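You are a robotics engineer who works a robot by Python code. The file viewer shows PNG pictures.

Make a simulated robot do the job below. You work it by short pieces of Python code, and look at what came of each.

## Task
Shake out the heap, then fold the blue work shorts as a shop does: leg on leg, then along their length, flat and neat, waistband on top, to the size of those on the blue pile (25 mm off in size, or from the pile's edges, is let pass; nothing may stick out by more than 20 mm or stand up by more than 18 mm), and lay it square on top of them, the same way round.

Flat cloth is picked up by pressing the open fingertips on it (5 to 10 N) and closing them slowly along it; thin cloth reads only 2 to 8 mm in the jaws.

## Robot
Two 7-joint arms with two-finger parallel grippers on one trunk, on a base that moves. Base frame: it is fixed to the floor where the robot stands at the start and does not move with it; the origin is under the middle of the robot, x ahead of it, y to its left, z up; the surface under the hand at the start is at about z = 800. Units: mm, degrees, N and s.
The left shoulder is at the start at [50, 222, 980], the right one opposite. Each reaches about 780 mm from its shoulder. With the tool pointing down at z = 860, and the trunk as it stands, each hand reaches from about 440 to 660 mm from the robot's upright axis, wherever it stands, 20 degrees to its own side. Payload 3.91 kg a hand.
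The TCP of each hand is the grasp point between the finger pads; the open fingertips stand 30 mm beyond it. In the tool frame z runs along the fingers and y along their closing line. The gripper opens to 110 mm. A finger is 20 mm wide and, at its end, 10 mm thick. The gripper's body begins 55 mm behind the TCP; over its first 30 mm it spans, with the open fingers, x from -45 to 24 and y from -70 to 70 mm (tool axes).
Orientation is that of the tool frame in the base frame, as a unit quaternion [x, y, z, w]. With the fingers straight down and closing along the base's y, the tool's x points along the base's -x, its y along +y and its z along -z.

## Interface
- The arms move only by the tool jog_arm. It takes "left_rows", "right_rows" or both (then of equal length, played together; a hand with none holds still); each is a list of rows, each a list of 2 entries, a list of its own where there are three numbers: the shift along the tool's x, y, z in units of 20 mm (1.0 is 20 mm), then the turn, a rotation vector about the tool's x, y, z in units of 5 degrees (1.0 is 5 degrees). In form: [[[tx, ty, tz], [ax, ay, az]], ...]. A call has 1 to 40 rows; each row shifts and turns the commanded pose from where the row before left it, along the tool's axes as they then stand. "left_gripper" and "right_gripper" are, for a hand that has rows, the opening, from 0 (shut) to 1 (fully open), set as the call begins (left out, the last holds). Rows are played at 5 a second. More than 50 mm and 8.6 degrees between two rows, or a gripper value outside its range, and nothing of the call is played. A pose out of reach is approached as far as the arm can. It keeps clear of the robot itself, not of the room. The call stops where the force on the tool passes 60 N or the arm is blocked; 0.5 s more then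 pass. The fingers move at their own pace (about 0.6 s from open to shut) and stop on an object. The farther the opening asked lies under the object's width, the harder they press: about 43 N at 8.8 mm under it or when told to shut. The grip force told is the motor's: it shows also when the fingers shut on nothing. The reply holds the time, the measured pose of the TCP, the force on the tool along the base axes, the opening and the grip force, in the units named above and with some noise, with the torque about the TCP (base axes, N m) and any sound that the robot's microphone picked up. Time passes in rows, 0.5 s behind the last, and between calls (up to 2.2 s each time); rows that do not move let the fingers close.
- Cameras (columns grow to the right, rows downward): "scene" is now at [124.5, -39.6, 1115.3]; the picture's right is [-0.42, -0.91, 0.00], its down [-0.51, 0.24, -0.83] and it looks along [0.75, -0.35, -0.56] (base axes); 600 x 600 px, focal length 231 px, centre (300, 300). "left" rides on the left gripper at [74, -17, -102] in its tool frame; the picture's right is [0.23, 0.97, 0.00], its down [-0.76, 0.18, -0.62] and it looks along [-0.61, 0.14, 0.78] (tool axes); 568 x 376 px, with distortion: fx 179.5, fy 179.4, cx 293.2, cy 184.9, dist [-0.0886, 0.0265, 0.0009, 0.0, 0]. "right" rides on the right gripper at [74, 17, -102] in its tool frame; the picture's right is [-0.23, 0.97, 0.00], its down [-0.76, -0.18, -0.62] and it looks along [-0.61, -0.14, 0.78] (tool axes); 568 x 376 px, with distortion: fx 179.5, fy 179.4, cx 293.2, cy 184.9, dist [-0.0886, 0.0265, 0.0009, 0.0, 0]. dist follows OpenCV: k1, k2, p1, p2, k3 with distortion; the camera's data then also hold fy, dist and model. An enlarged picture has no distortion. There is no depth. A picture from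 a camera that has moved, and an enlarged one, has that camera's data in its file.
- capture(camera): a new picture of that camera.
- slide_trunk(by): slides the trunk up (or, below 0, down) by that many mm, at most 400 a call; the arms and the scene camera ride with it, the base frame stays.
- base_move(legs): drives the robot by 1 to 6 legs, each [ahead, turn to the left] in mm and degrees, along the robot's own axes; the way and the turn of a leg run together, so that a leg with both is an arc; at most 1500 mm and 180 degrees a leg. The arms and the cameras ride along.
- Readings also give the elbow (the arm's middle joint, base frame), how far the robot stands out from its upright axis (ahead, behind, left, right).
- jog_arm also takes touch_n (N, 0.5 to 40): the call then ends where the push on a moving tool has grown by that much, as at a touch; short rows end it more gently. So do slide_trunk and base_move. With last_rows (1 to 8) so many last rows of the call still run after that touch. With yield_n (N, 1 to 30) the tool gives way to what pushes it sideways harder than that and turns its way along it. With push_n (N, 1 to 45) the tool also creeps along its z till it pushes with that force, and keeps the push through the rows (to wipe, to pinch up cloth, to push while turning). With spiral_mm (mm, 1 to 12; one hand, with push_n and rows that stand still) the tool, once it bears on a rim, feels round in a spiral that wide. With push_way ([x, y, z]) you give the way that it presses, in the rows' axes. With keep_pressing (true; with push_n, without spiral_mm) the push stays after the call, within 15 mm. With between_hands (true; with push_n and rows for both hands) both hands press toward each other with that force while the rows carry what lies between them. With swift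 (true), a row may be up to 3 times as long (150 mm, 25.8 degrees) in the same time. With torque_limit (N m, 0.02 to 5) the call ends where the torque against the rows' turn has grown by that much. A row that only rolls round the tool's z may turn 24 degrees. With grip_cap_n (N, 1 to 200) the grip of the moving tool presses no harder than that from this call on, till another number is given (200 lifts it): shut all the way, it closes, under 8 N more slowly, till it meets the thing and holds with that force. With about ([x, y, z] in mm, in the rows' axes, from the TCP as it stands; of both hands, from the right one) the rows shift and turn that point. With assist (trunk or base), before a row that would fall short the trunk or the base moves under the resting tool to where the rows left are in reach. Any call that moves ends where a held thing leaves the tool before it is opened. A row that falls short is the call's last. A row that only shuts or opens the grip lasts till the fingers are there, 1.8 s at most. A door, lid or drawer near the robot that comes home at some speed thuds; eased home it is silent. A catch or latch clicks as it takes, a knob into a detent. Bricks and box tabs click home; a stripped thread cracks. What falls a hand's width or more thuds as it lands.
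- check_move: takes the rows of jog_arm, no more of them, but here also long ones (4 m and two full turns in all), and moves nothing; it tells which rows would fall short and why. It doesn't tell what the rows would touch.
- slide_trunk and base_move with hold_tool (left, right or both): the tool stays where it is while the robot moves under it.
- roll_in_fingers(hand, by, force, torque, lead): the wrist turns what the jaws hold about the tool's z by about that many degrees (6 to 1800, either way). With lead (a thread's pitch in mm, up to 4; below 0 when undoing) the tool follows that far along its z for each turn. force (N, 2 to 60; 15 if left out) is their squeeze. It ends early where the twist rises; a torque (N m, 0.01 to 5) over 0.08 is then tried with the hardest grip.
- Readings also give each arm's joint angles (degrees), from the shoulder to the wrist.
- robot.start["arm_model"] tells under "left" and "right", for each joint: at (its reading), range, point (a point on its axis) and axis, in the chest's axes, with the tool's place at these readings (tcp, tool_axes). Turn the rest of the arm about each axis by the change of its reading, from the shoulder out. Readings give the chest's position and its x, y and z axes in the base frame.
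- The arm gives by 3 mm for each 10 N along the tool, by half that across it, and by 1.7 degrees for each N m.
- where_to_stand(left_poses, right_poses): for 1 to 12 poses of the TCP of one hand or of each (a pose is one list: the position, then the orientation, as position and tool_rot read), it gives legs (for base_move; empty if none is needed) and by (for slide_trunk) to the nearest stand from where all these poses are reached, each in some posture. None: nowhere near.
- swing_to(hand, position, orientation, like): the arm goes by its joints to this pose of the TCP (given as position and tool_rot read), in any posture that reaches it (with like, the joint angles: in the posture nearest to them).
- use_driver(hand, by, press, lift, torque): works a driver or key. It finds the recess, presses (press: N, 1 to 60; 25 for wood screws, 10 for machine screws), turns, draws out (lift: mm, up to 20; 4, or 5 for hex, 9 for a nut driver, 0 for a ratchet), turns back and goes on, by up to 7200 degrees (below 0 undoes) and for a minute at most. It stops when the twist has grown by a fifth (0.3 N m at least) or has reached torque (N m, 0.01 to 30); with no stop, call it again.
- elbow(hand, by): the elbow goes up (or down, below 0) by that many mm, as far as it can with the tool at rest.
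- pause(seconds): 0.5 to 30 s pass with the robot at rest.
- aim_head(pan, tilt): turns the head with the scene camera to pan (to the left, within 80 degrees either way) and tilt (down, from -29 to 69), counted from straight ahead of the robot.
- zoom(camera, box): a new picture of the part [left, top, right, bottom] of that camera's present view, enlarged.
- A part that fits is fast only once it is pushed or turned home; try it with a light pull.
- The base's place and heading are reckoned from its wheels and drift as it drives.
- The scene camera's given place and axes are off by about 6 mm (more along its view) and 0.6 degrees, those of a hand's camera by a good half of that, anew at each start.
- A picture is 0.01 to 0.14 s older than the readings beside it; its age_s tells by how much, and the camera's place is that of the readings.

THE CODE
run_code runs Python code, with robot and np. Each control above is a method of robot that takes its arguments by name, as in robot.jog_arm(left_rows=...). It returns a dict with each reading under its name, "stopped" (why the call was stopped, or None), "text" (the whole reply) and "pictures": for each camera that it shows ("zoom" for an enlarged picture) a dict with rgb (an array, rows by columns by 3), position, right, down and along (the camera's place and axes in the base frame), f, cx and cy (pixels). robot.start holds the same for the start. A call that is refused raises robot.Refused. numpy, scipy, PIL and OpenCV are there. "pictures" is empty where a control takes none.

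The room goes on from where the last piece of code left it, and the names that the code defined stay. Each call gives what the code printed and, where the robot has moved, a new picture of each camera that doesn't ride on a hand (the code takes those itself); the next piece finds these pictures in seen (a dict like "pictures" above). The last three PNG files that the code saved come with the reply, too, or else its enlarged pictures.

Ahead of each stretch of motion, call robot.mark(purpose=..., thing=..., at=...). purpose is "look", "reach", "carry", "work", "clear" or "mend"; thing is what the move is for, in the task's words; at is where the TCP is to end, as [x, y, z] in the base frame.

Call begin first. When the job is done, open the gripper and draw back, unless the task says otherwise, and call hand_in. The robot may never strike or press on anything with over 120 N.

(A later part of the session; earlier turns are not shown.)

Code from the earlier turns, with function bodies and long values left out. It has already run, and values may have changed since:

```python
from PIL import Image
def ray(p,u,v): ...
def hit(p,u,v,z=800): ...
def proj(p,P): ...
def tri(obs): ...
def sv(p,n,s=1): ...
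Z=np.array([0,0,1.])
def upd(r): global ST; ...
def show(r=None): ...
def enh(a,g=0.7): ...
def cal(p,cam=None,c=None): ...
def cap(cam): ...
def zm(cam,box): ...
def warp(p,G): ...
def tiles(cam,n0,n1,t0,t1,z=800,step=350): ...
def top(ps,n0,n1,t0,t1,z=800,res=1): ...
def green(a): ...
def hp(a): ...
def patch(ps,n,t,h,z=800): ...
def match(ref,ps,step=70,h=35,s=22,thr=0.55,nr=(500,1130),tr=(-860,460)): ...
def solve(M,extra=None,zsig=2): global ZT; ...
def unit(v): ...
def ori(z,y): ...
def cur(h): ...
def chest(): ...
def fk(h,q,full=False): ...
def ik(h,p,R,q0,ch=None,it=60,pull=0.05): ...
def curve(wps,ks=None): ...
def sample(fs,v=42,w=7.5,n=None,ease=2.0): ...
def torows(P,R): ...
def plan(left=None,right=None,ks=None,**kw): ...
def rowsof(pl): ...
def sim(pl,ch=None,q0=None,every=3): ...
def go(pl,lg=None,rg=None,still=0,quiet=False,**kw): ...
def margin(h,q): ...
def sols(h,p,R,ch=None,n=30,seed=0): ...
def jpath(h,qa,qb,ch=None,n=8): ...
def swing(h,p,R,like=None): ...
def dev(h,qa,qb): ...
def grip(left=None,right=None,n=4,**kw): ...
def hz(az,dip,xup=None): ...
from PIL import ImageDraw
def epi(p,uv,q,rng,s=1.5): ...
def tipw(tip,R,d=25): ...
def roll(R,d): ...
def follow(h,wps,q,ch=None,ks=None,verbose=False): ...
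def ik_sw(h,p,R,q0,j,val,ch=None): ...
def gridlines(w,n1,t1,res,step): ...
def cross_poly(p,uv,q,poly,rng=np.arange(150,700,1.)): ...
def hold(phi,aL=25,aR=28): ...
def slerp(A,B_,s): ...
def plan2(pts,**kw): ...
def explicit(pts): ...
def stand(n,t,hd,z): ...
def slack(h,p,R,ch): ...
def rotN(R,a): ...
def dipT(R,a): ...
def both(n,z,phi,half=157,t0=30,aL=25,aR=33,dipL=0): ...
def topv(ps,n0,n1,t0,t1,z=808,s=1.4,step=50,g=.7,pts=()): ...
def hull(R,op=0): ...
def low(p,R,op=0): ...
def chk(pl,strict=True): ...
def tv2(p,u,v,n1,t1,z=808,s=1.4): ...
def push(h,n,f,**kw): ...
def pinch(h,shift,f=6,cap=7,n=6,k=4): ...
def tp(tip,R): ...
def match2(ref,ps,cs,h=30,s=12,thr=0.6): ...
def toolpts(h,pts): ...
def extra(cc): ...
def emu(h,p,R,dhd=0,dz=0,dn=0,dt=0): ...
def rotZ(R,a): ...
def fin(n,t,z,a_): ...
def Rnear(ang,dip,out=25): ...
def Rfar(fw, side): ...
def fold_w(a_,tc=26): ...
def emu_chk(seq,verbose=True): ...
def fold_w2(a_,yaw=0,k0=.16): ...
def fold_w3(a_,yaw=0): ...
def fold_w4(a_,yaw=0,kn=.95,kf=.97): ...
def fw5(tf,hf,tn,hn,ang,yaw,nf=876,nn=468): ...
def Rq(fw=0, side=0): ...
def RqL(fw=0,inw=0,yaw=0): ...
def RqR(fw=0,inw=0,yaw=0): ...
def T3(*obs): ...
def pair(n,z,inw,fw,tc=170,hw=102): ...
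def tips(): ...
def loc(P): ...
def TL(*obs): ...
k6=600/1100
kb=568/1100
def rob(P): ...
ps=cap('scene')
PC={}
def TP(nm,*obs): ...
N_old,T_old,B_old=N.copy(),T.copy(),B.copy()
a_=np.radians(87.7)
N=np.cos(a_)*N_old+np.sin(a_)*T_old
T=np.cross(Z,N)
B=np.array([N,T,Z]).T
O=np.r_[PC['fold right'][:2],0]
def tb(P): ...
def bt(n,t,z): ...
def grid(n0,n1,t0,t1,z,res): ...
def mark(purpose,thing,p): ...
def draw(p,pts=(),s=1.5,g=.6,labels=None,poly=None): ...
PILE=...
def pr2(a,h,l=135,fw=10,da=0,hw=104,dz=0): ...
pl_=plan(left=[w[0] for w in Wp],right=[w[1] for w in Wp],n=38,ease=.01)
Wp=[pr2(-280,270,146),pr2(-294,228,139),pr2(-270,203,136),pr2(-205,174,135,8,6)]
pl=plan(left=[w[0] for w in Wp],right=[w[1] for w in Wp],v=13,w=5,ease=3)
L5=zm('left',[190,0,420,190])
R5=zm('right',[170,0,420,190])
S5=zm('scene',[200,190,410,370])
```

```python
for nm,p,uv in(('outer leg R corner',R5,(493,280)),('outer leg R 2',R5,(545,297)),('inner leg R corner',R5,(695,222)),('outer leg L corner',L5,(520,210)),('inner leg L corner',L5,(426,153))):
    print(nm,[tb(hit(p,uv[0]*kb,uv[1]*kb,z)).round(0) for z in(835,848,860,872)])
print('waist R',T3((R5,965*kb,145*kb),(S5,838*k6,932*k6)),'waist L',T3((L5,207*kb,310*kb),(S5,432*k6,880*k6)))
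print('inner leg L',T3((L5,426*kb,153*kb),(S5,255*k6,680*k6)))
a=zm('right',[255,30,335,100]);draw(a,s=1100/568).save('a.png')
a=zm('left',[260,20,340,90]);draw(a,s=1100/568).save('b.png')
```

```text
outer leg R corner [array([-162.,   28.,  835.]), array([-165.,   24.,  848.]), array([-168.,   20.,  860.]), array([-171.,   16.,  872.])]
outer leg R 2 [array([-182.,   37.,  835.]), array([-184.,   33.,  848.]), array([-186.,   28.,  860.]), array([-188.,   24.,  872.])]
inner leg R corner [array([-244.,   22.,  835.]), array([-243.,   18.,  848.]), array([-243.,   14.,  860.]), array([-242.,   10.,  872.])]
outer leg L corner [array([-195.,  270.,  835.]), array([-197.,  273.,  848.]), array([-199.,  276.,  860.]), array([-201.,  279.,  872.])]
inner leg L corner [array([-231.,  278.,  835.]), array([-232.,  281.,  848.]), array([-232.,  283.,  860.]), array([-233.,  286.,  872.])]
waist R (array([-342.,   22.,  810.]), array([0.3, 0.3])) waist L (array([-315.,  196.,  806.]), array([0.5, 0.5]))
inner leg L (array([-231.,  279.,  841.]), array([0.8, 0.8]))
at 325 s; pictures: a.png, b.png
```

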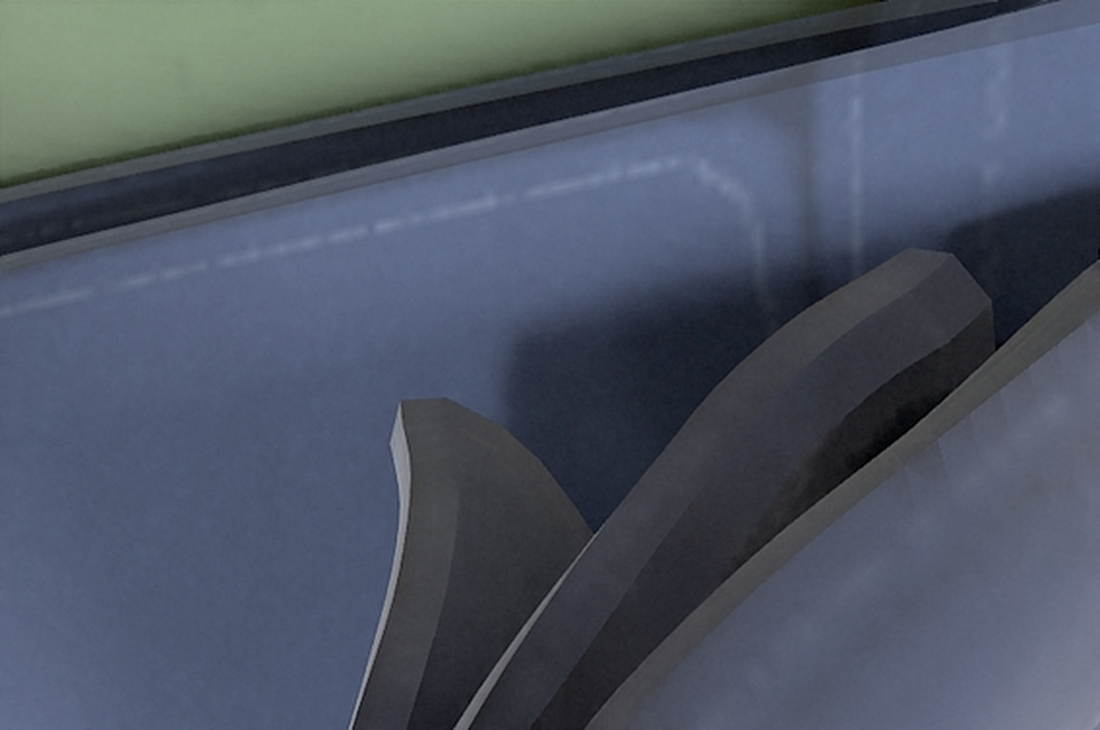

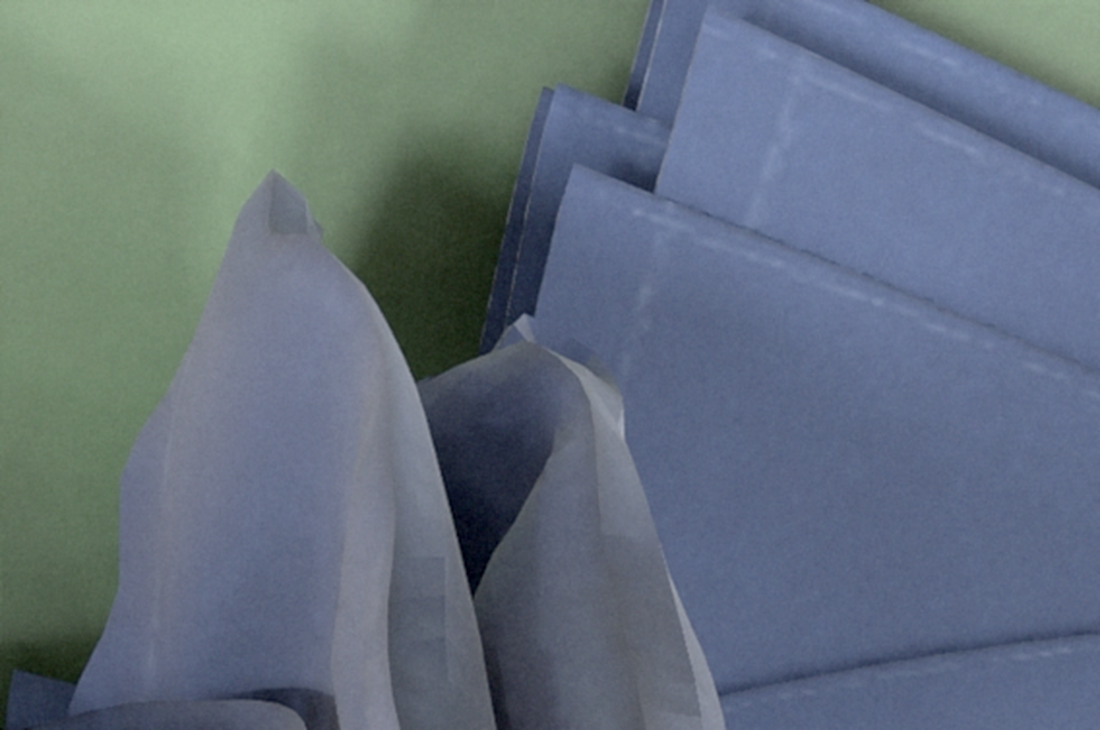

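```python
def pr3(aL,hL,aR,hR,l=135,fw=8,hw=104):
    yaw=np.degrees(np.arcsin((aR-aL)/(2*hw)));w=np.sqrt(hw**2-((aR-aL)/2)**2-((hR-hL)/2)**2)
    return tp([aL,l+w,848+hL],RqL(fw,14,yaw)),tp([aR,l-w,848+hR],RqR(fw,14,yaw))
Wp=[pr3(-214,172,-234,168,134),pr3(-212,167,-231,156,134),pr3(-190,158,-195,148,133),pr3(-165,141,-160,135,132)]
pl=plan(left=[w[0] for w in Wp],right=[w[1] for w in Wp],v=10,w=4,ease=2);chk(pl)
mark('carry','blue work shorts, onto the blue pile',Wp[-1][1][0])
r=go(pl,still=1)
L5=zm('left',[170,0,420,190]);draw(L5,s=1100/568).save('a.png')
R5=zm('right',[170,0,420,190]);draw(R5,s=1100/568).save('b.png')
S5=zm('scene',[200,190,410,370]);draw(S5,s=1100/600).save('c.png')
```

```text
15 rows: every row is in reach
left at [-168.9  242.8 1018.4] err [ 0.3 -0.2  0.6] 0.1 F [0.4, 1.3, 1.2] open 5.1 grip 42.9 q [ 75.  32. -70.  94.  78. -86. -30.]
right at [-163.7   21.  1012.4] err [0.2 0.2 0.6] 0.2 F [-3.1, -0.2, -3.1] open 3.5 grip 43.3 q [ 73.  36. -68.  91.  80. -86. -42.]
rows 16 t 328.8 stopped None ["left joints allow a turn about the tool's z of: [140.0, -220.0]", "right joints allow a turn about the tool's z of: [230.0, -130.0]", 'stops so far: 1']
at 329 s; pictures: scene, a.png, b.png, c.png
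```

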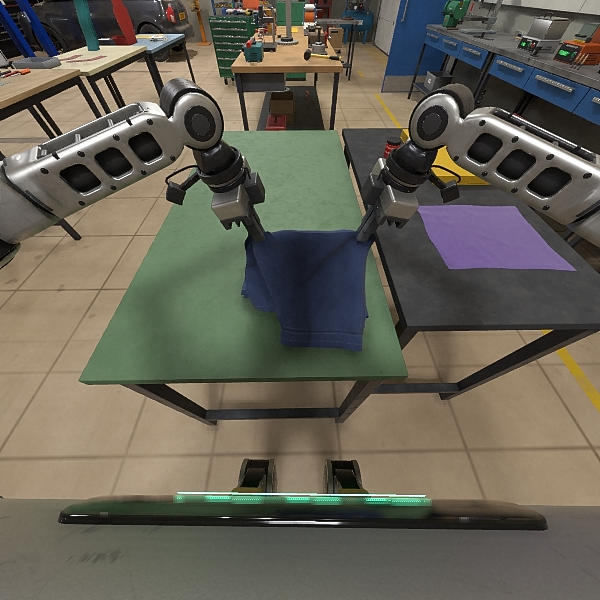

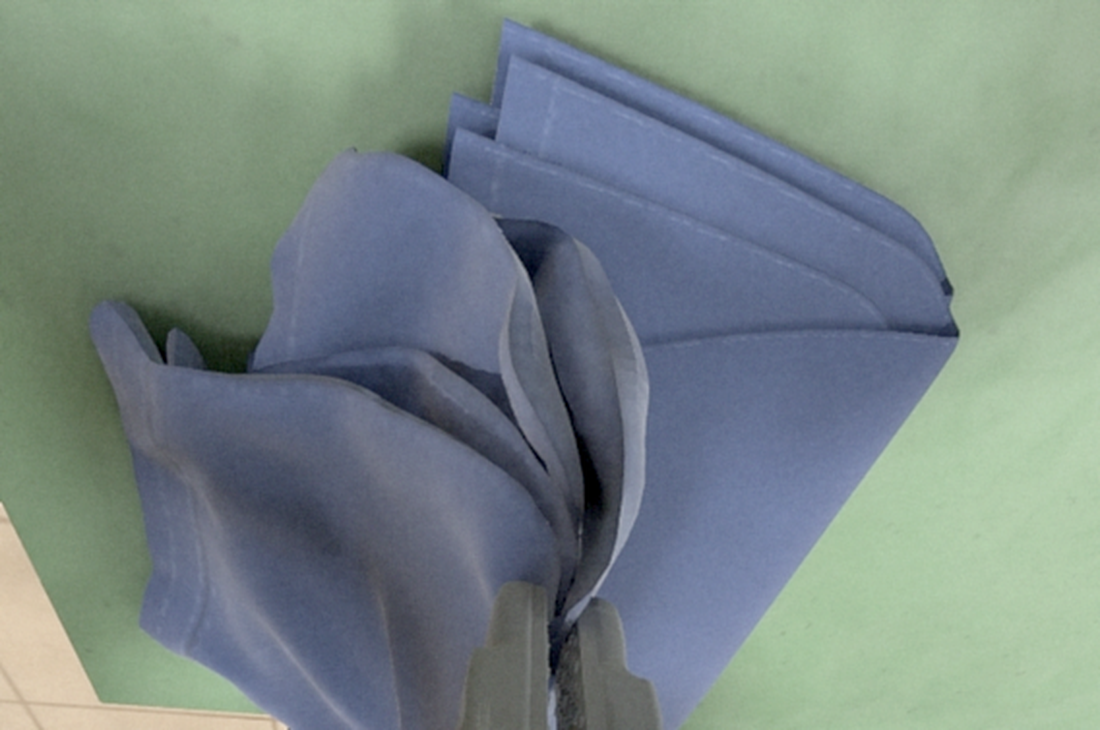

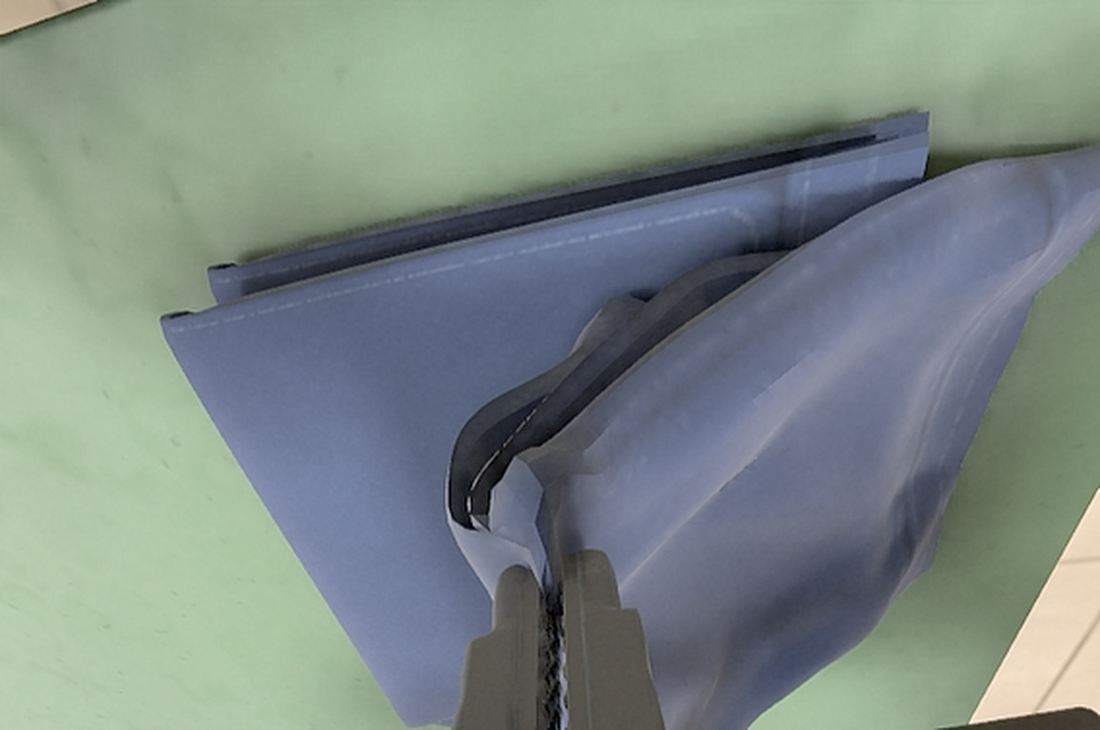

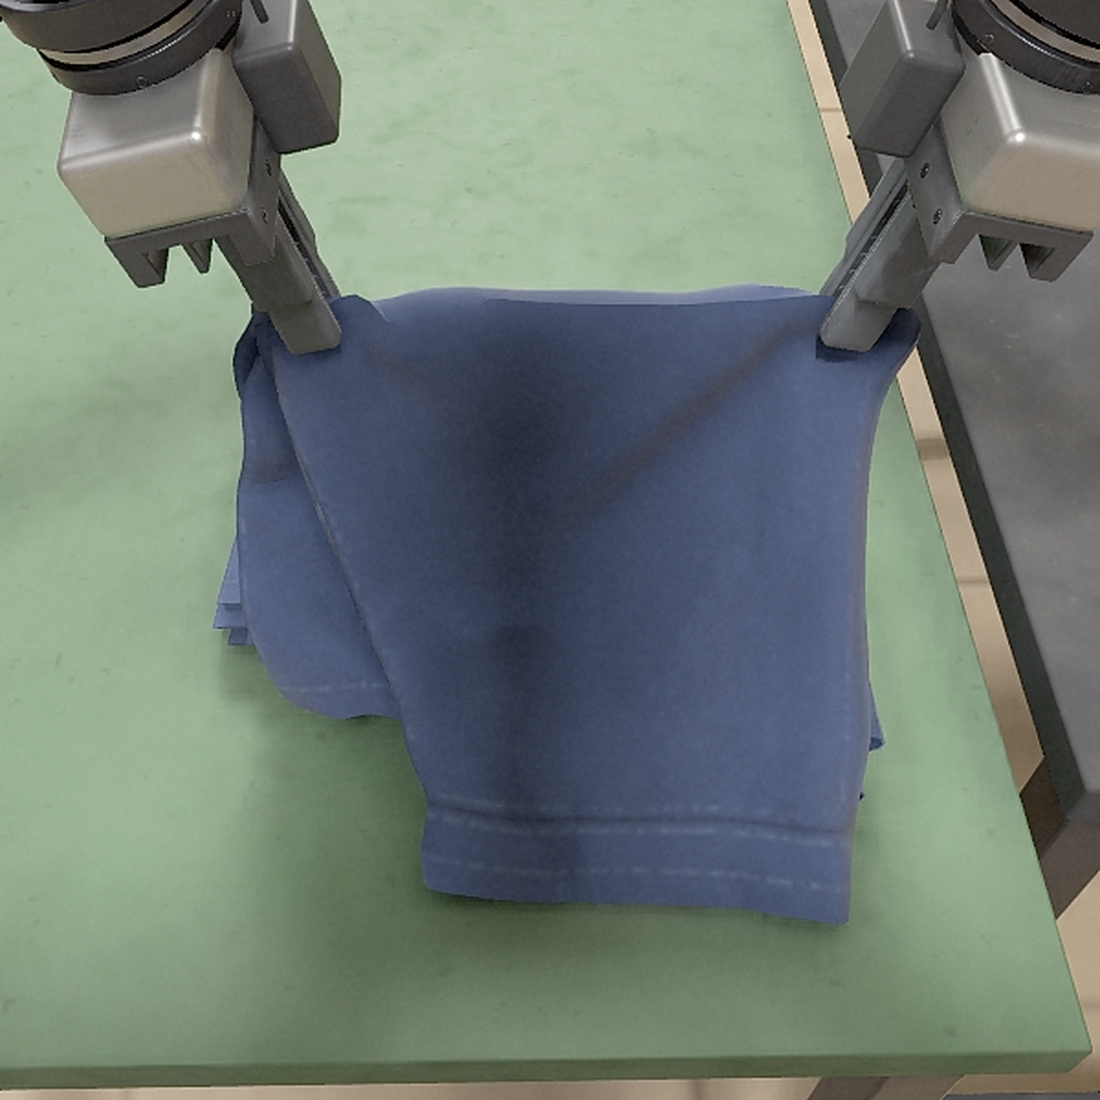

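```python
a=zm('right',[265,35,365,115]);draw(a,s=1100/568,g=.5).save('a.png')
b=zm('left',[235,20,335,90]);draw(b,s=1100/568,g=.5).save('b.png')
for nm,p,uv in(('outer leg R corner',R5,(618,297)),('inner leg R',R5,(790,252)),('outer leg L corner',L5,(497,216)),('inner leg L corner',L5,(352,150))):
    print(nm,[tb(hit(p,uv[0]*kb,uv[1]*kb,z)).round(0) for z in(835,848,860)])
```

```text
outer leg R corner [array([-173.,   25.,  835.]), array([-174.,   20.,  848.]), array([-175.,   16.,  860.])]
inner leg R [array([-232.,   21.,  835.]), array([-230.,   16.,  848.]), array([-228.,   12.,  860.])]
outer leg L corner [array([-177.,  269.,  835.]), array([-178.,  273.,  848.]), array([-179.,  276.,  860.])]
inner leg L corner [array([-223.,  276.,  835.]), array([-222.,  279.,  848.]), array([-221.,  282.,  860.])]
at 329 s; pictures: a.png, b.png
```

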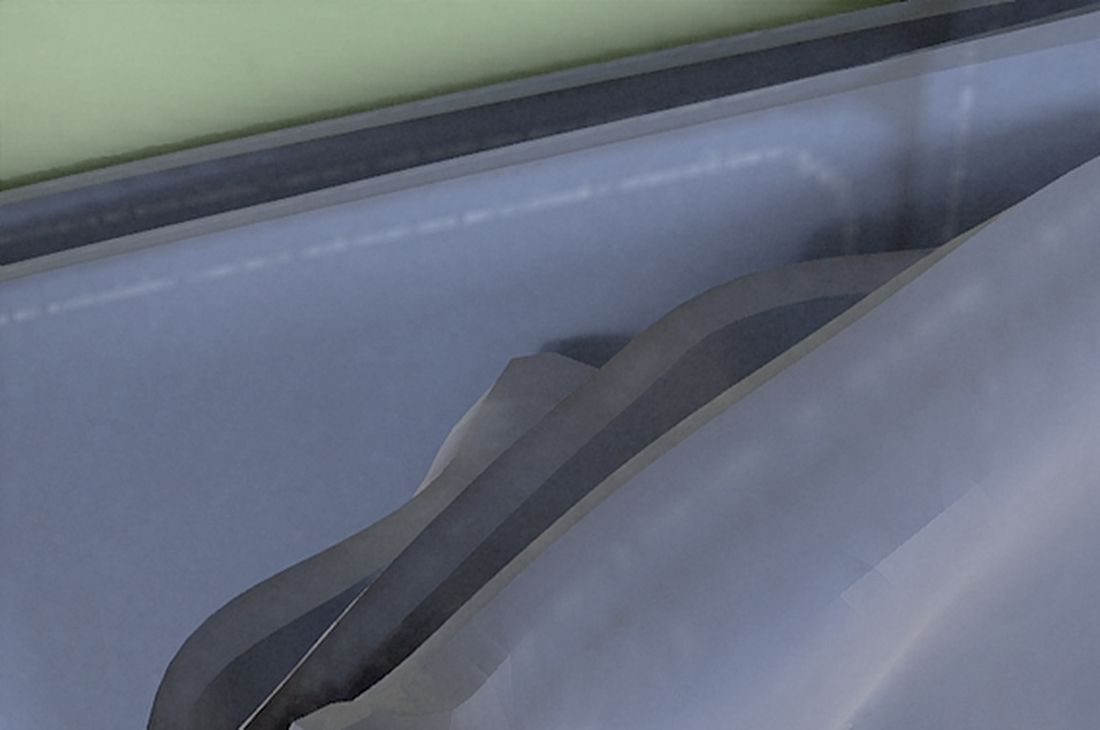

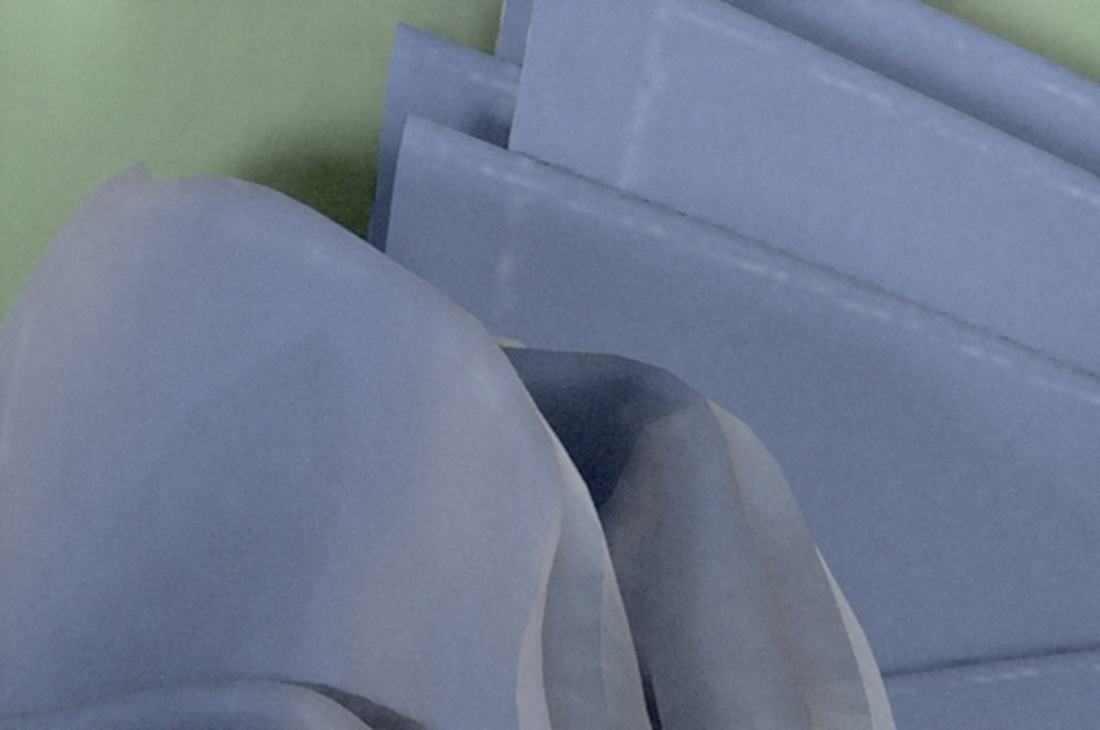

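```python
Wp=[pr3(-132,104,-126,100,131,8),pr3(-95,66,-86,63,130,10),pr3(-58,38,-46,36,130,12)]
pl=plan(left=[w[0] for w in Wp],right=[w[1] for w in Wp],v=13,w=4,ease=2);chk(pl)
mark('carry','blue work shorts, onto the blue pile',Wp[-1][1][0])
r=go(pl,still=1)
L5=cap('left');draw(L5,s=1.9,poly=PILE).save('a.png')
R5=cap('right');draw(R5,s=1.9,poly=PILE).save('b.png')
S5=zm('scene',[215,205,395,355]);draw(S5,s=1100/600,poly=PILE).save('c.png')
```

```text
14 rows: every row is in reach
left at [-66.  241.1 913.9] err [-1.5  0.4 -0.6] 0.6 F [2.6, 0.6, 1.8] open 5.1 grip 42.5 q [ 69.  18. -73.  58.  71. -70. -50.]
right at [-52.3  19.3 912.7] err [-0.7  0.7  0.2] 0.7 F [-1.4, -1.6, -1.8] open 3.5 grip 43.4 q [ 70.  18. -70.  48.  76. -71. -71.]
rows 15 t 332.2 stopped None ["left joints allow a turn about the tool's z of: [120.0, -230.0]", "right joints allow a turn about the tool's z of: [250.0, -100.0]", 'stops so far: 1']
at 332 s; pictures: scene, a.png, b.png, c.png
```

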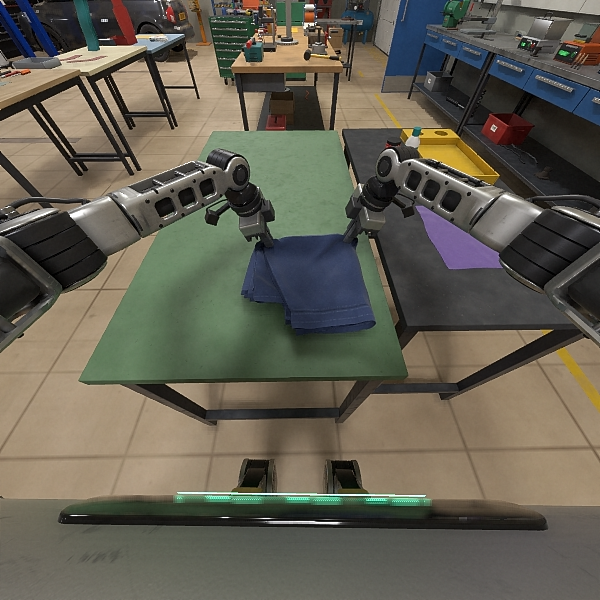

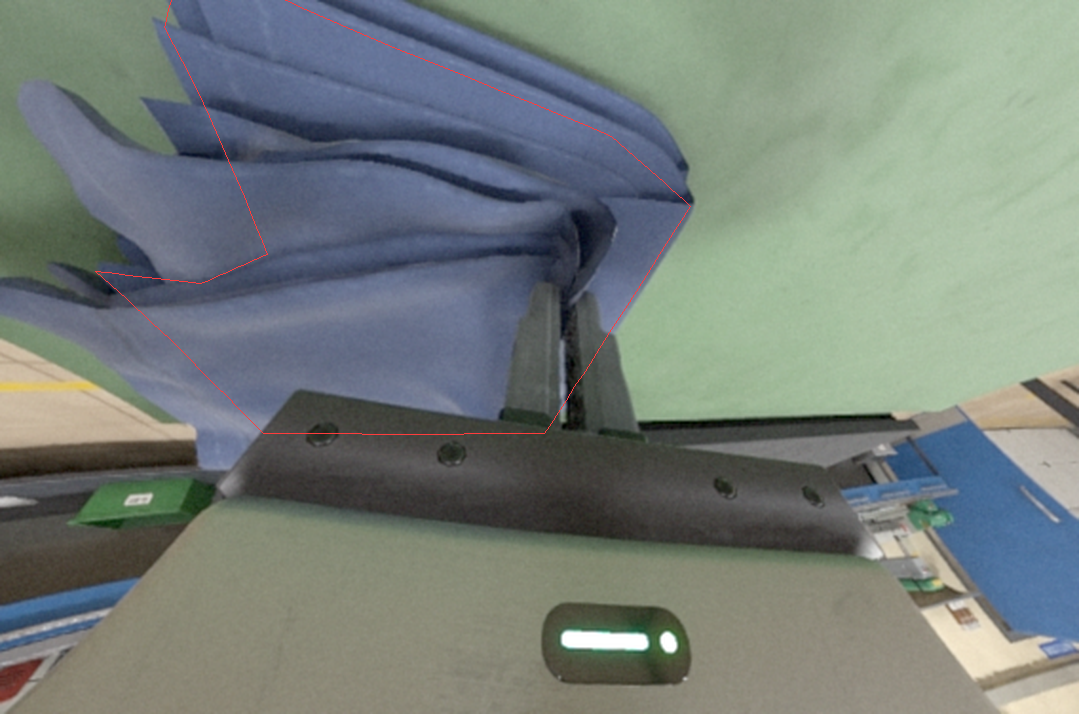

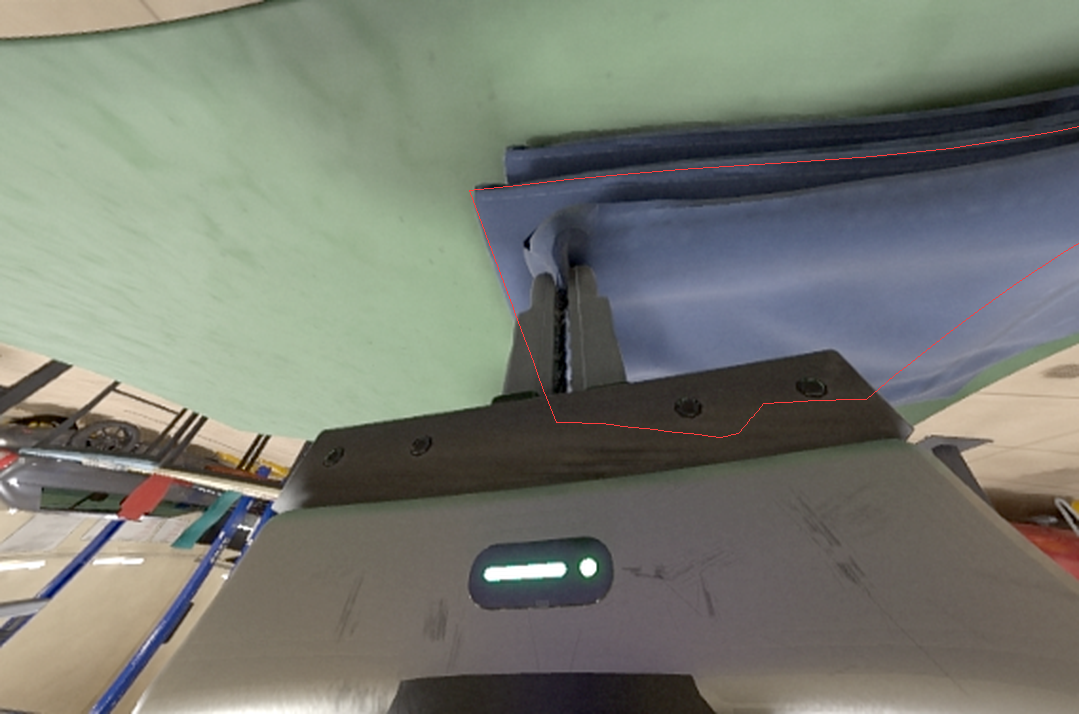

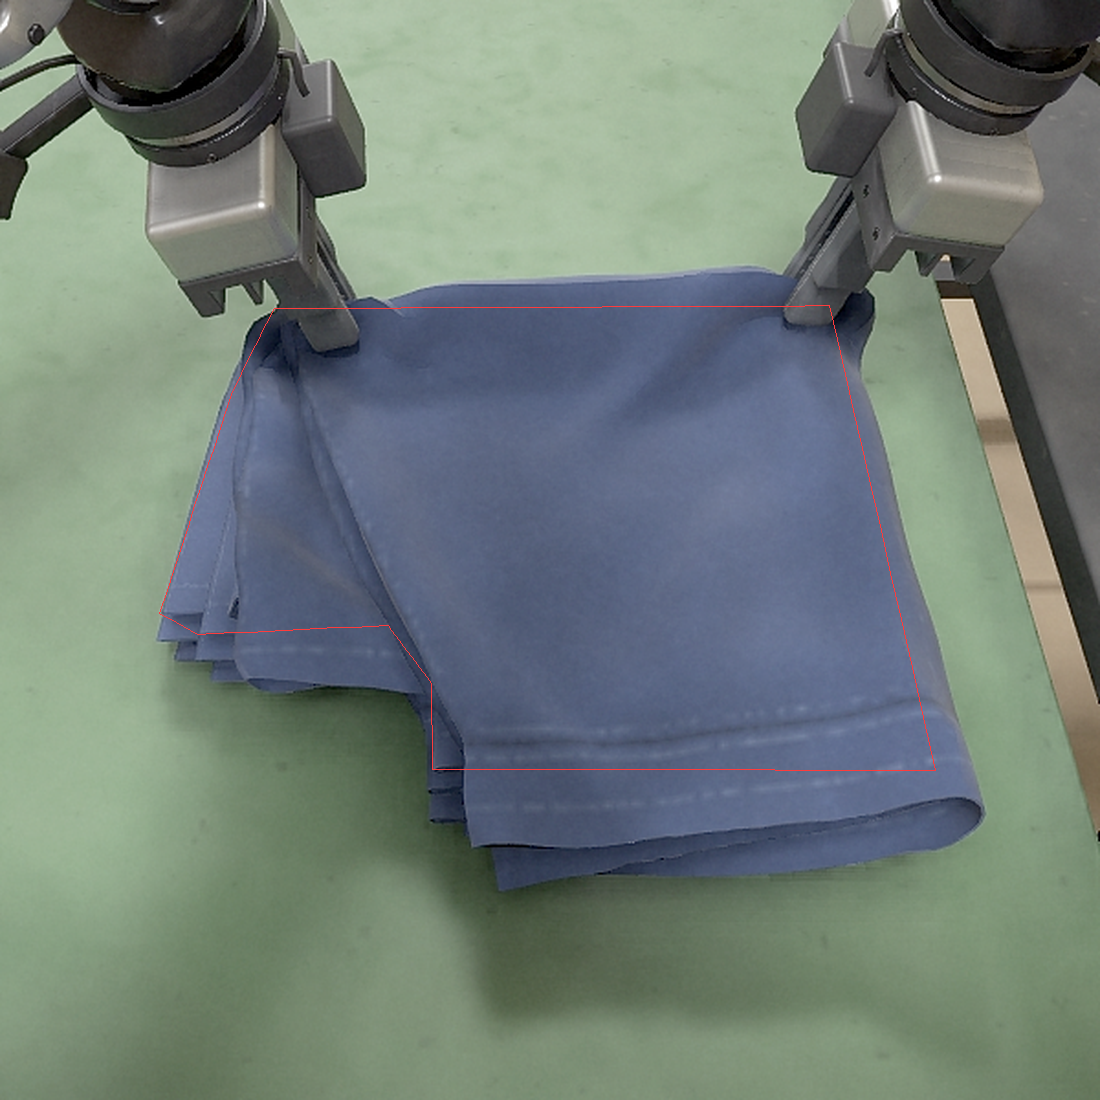

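```python
k19=1/1.9
print('waist L top',T3((S5,471*k6,847*k6),(L5,-2*k19,283*k19)))
print('waist L low',T3((S5,500*k6,890*k6),(L5,50*k19,264*k19)))
print('inner leg L',T3((S5,245*k6,683*k6),(L5,30*k19,83*k19)))
print('outer leg L',T3((S5,229*k6,613*k6),(L5,141*k19,97*k19)))
polyR=np.array([(600,205),(700,203),(800,190),(900,180),(1000,160),(1079,143)])*k19
for uv in[(880,420),(905,530),(935,640),(958,725)]:
    print('centre fold',cross_poly(S5,np.array(uv)*k6,R5,polyR,rng=np.arange(400,900,.5)))
for z in(855,865,875): print(z,'waist R',tb(hit(S5,983*k6,812*k6,z)).round(0),'mid waist',tb(hit(S5,740*k6,830*k6,z)).round(0))
topv([S5],-360,60,-80,360,z=862,s=2.2,pts=PILE).save('a.png')
```

```text
waist L top (array([-297.,  173.,  842.]), array([0.4, 0.4]))
waist L low (array([-303.,  163.,  818.]), array([1.1, 1.1]))
inner leg L (array([-224.,  264.,  844.]), array([1.2, 1.2]))
outer leg L (array([-196.,  272.,  853.]), array([1.8, 1.8]))
centre fold (array([-106.,   -2.,  870.]), np.float64(0.3))
centre fold (array([-164.,   -4.,  864.]), np.float64(0.4))
centre fold (array([-211.,  -11.,  853.]), np.float64(13.9))
centre fold (array([-221.,  -30.,  806.]), np.float64(94.4))
855 waist R [-292.  -13.  855.] mid waist [-298.   76.  855.]
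865 waist R [-297.   -9.  865.] mid waist [-304.   78.  865.]
875 waist R [-303.   -5.  875.] mid waist [-309.   80.  875.]
at 332 s; pictures: a.png
```

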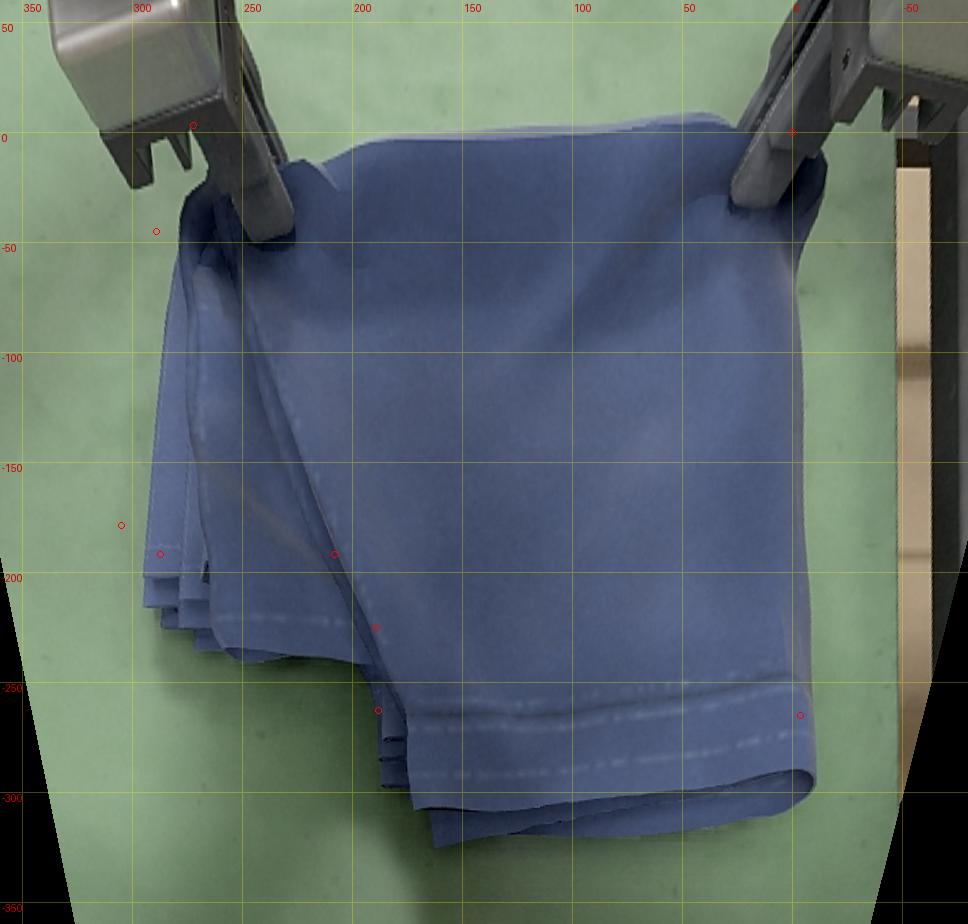

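```python
Wp=[pr3(-40,33,-29,31,138,11),pr3(-20,27,-10,25,137,10)]
pl=plan(left=[w[0] for w in Wp],right=[w[1] for w in Wp],v=8,w=4,ease=1.5);chk(pl)
mark('carry','blue work shorts, onto the blue pile',Wp[-1][1][0])
r=go(pl,still=1)
L5=cap('left');draw(L5,s=1.9,poly=PILE).save('a.png')
R5=cap('right');draw(R5,s=1.9,poly=PILE).save('b.png')
S5=zm('scene',[215,205,395,355]);draw(S5,s=1100/600,poly=PILE).save('c.png')
print(tips())
```

```text
7 rows: right hand would fall short: row 6 (row 6: the arm is stretched; short by 4.0 mm and 0.0 degrees; the last pose is in reach with the trunk moved by -50.0 mm; with assist the robot looks for a place from which the rows are in reach)
Traceback (most recent call last):
  File "code158", line 3, in <module>
    pl=plan(left=[w[0] for w in Wp],right=[w[1] for w in Wp],v=8,w=4,ease=1.5);chk(pl)
                                                                               ~~~^^^^
  File "code75", line 5, in chk
    if strict and 'every row is in reach' not in r['text']: raise RuntimeError('falls short')
                                                            ^^^^^^^^^^^^^^^^^^^^^^^^^^^^^^^^^
RuntimeError: falls short
at 332 s; pictures: scene
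```

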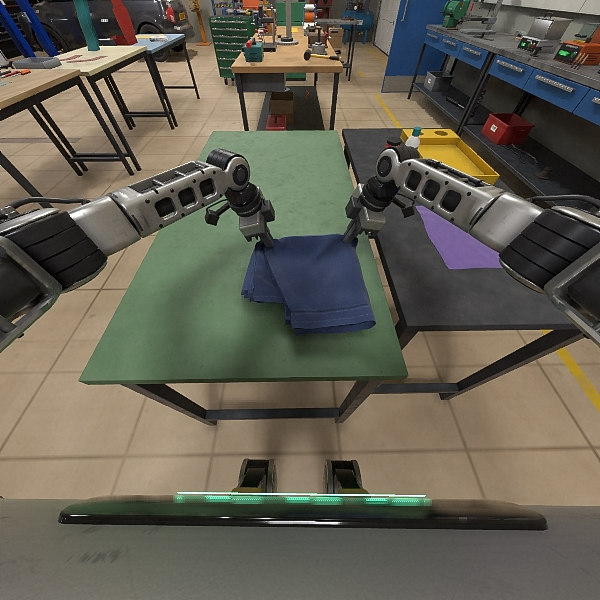

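```python
Wp=[pr3(-40,33,-29,31,138,13),pr3(-20,28,-10,26,137,15)]
pl=plan(left=[w[0] for w in Wp],right=[w[1] for w in Wp],v=8,w=4,ease=1.5);chk(pl)
mark('carry','blue work shorts, onto the blue pile',Wp[-1][1][0])
r=go(pl,still=1)
L5=cap('left');draw(L5,s=1.9,poly=PILE).save('a.png')
R5=cap('right');draw(R5,s=1.9,poly=PILE).save('b.png')
S5=zm('scene',[215,205,395,355]);draw(S5,s=1100/600,poly=PILE).save('c.png')
print(tips())
```

```text
7 rows: every row is in reach
left at [-27.6 247.7 904.3] err [ 0.2 -0.1  0.2] 0.4 F [1.3, -0.1, 0.6] open 5.1 grip 43.2 q [ 70.  12. -72.  44.  70. -65. -60.]
right at [-17.6  25.5 902. ] err [-0.4 -0.  -0.1] 0.3 F [-1.4, -2.4, -0.1] open 3.5 grip 43.2 q [ 72.   8. -68.  29.  76. -65. -80.]
rows 8 t 334.3 stopped None ["left joints allow a turn about the tool's z of: [110.0, -240.0]", "right joints allow a turn about the tool's z of: [250.0, -90.0]", 'stops so far: 1']
[array([-19.63169471, 240.96136244, 876.18425437]), array([-10.28871617,  33.11352065, 873.92295888])]
at 335 s; pictures: scene, a.png, b.png, c.png
```

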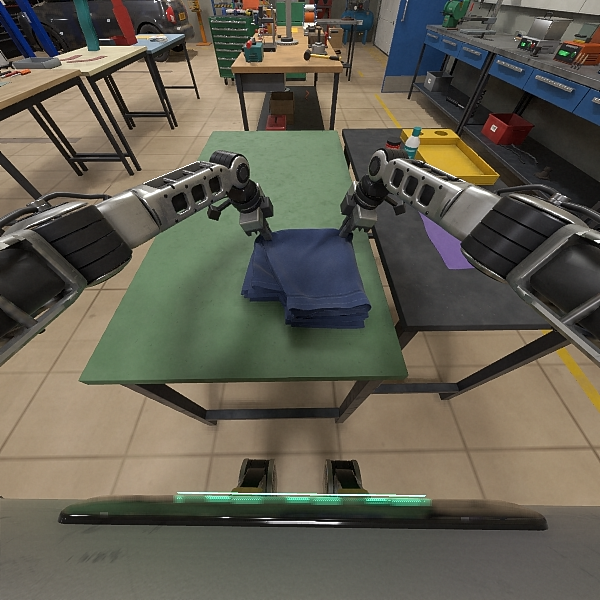

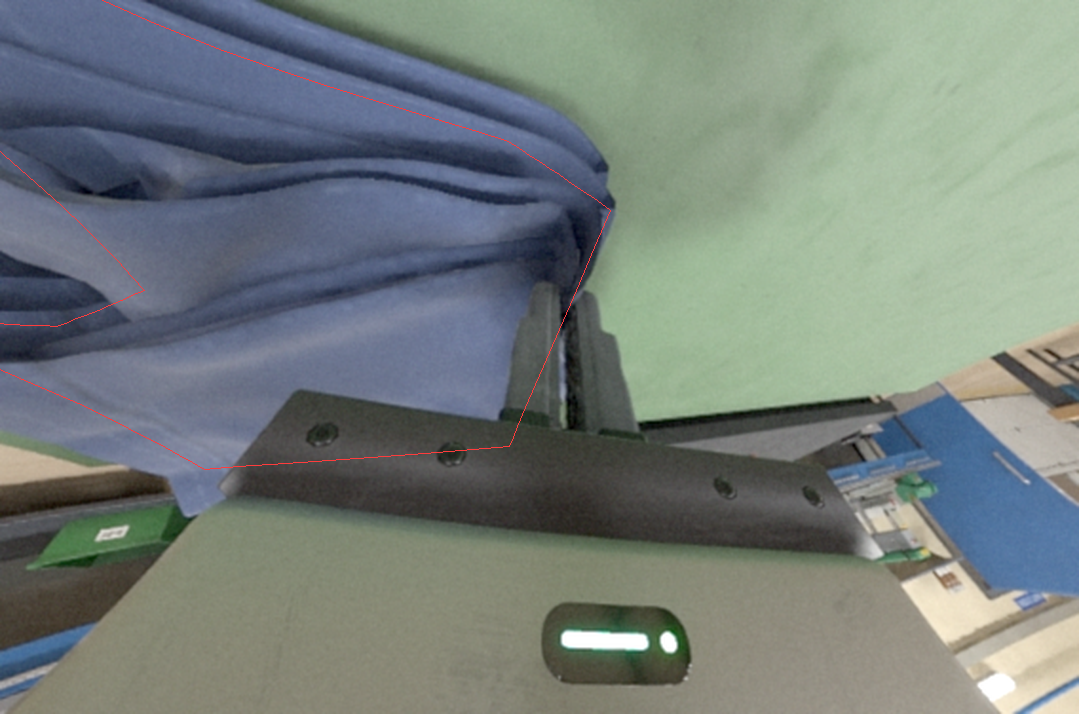

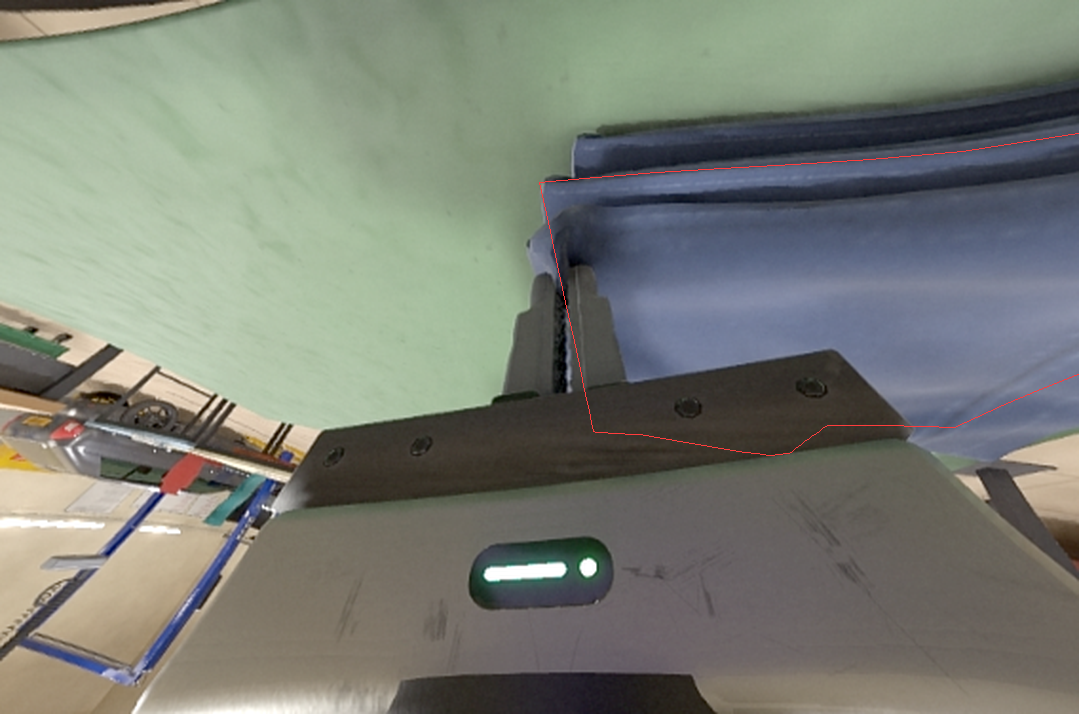

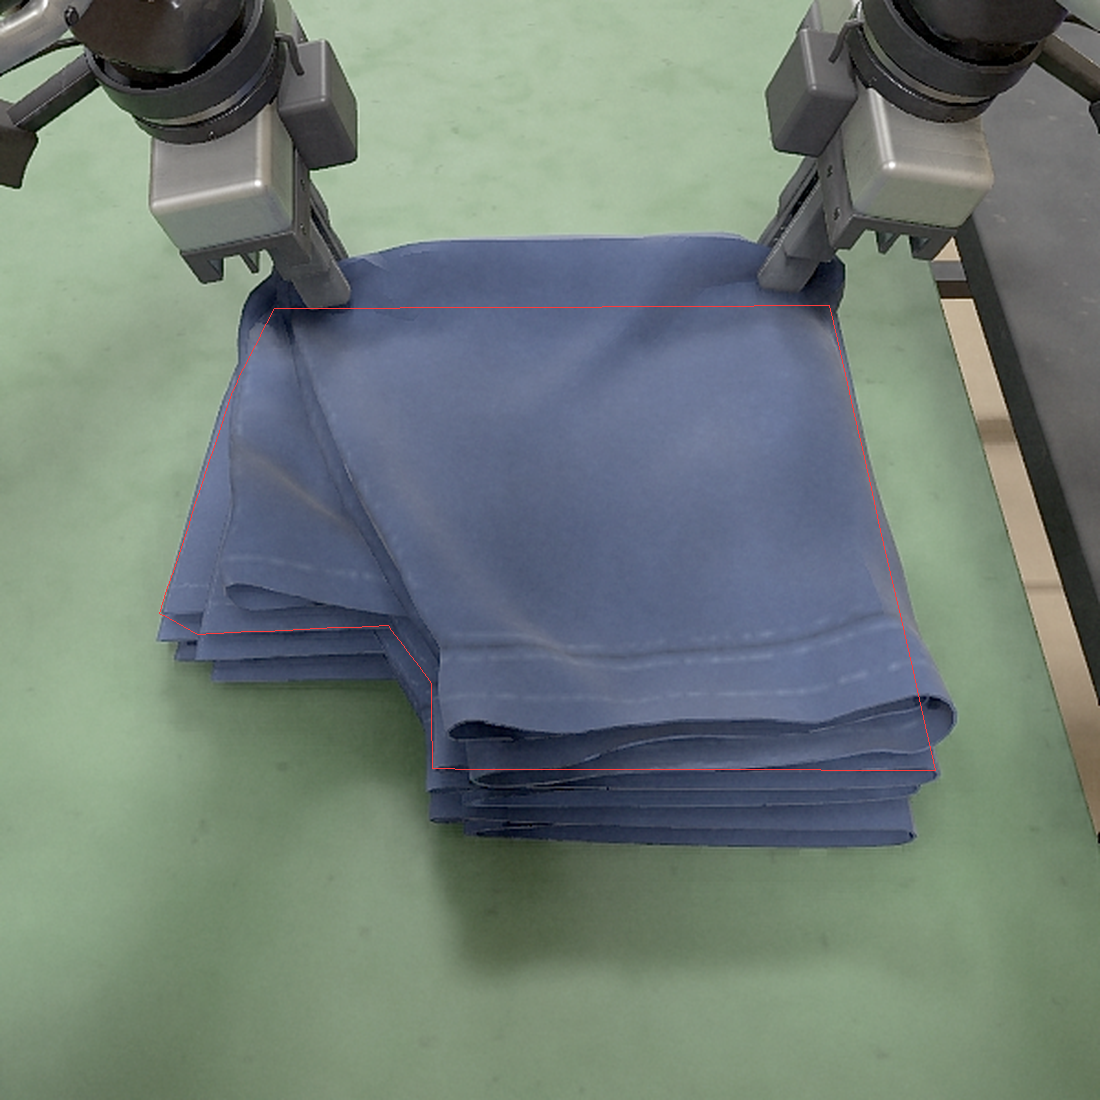

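```python
show()
a=zm('left',[0,20,200,160]);draw(a,s=1100/568,g=.5).save('a.png')
b=zm('scene',[238,265,298,325]);draw(b,s=1000/600,g=.5).save('b.png')
topv([S5],-330,60,-60,340,z=866,s=2.4,pts=PILE).save('c.png')
```

```text
t 334.3 stopped None
left ntz [-27.6 247.7 904.3] rot [0.212, 0.961, 0.106, 0.142] F [1.3, -0.1, 0.6] open 5.1 grip 43.2 q [70.1, 12.0, -71.8, 43.5, 70.4, -65.0, -59.5] elb [-334.  420. 1115.]
right ntz [-17.6  25.5 902. ] rot [0.967, -0.182, -0.093, -0.153] F [-1.4, -2.4, -0.1] open 3.5 grip 43.2 q [71.7, 8.3, -68.2, 29.1, 75.5, -65.3, -79.8] elb [-341.  -92. 1123.]
base nt [-671.  162.] 62.8 chest [387.4, -1482.0, 1209.3] out [700.0, 290.0, 340.0, 320.0] head [0.1, 55.0]
at 335 s; pictures: a.png, b.png, c.png
```

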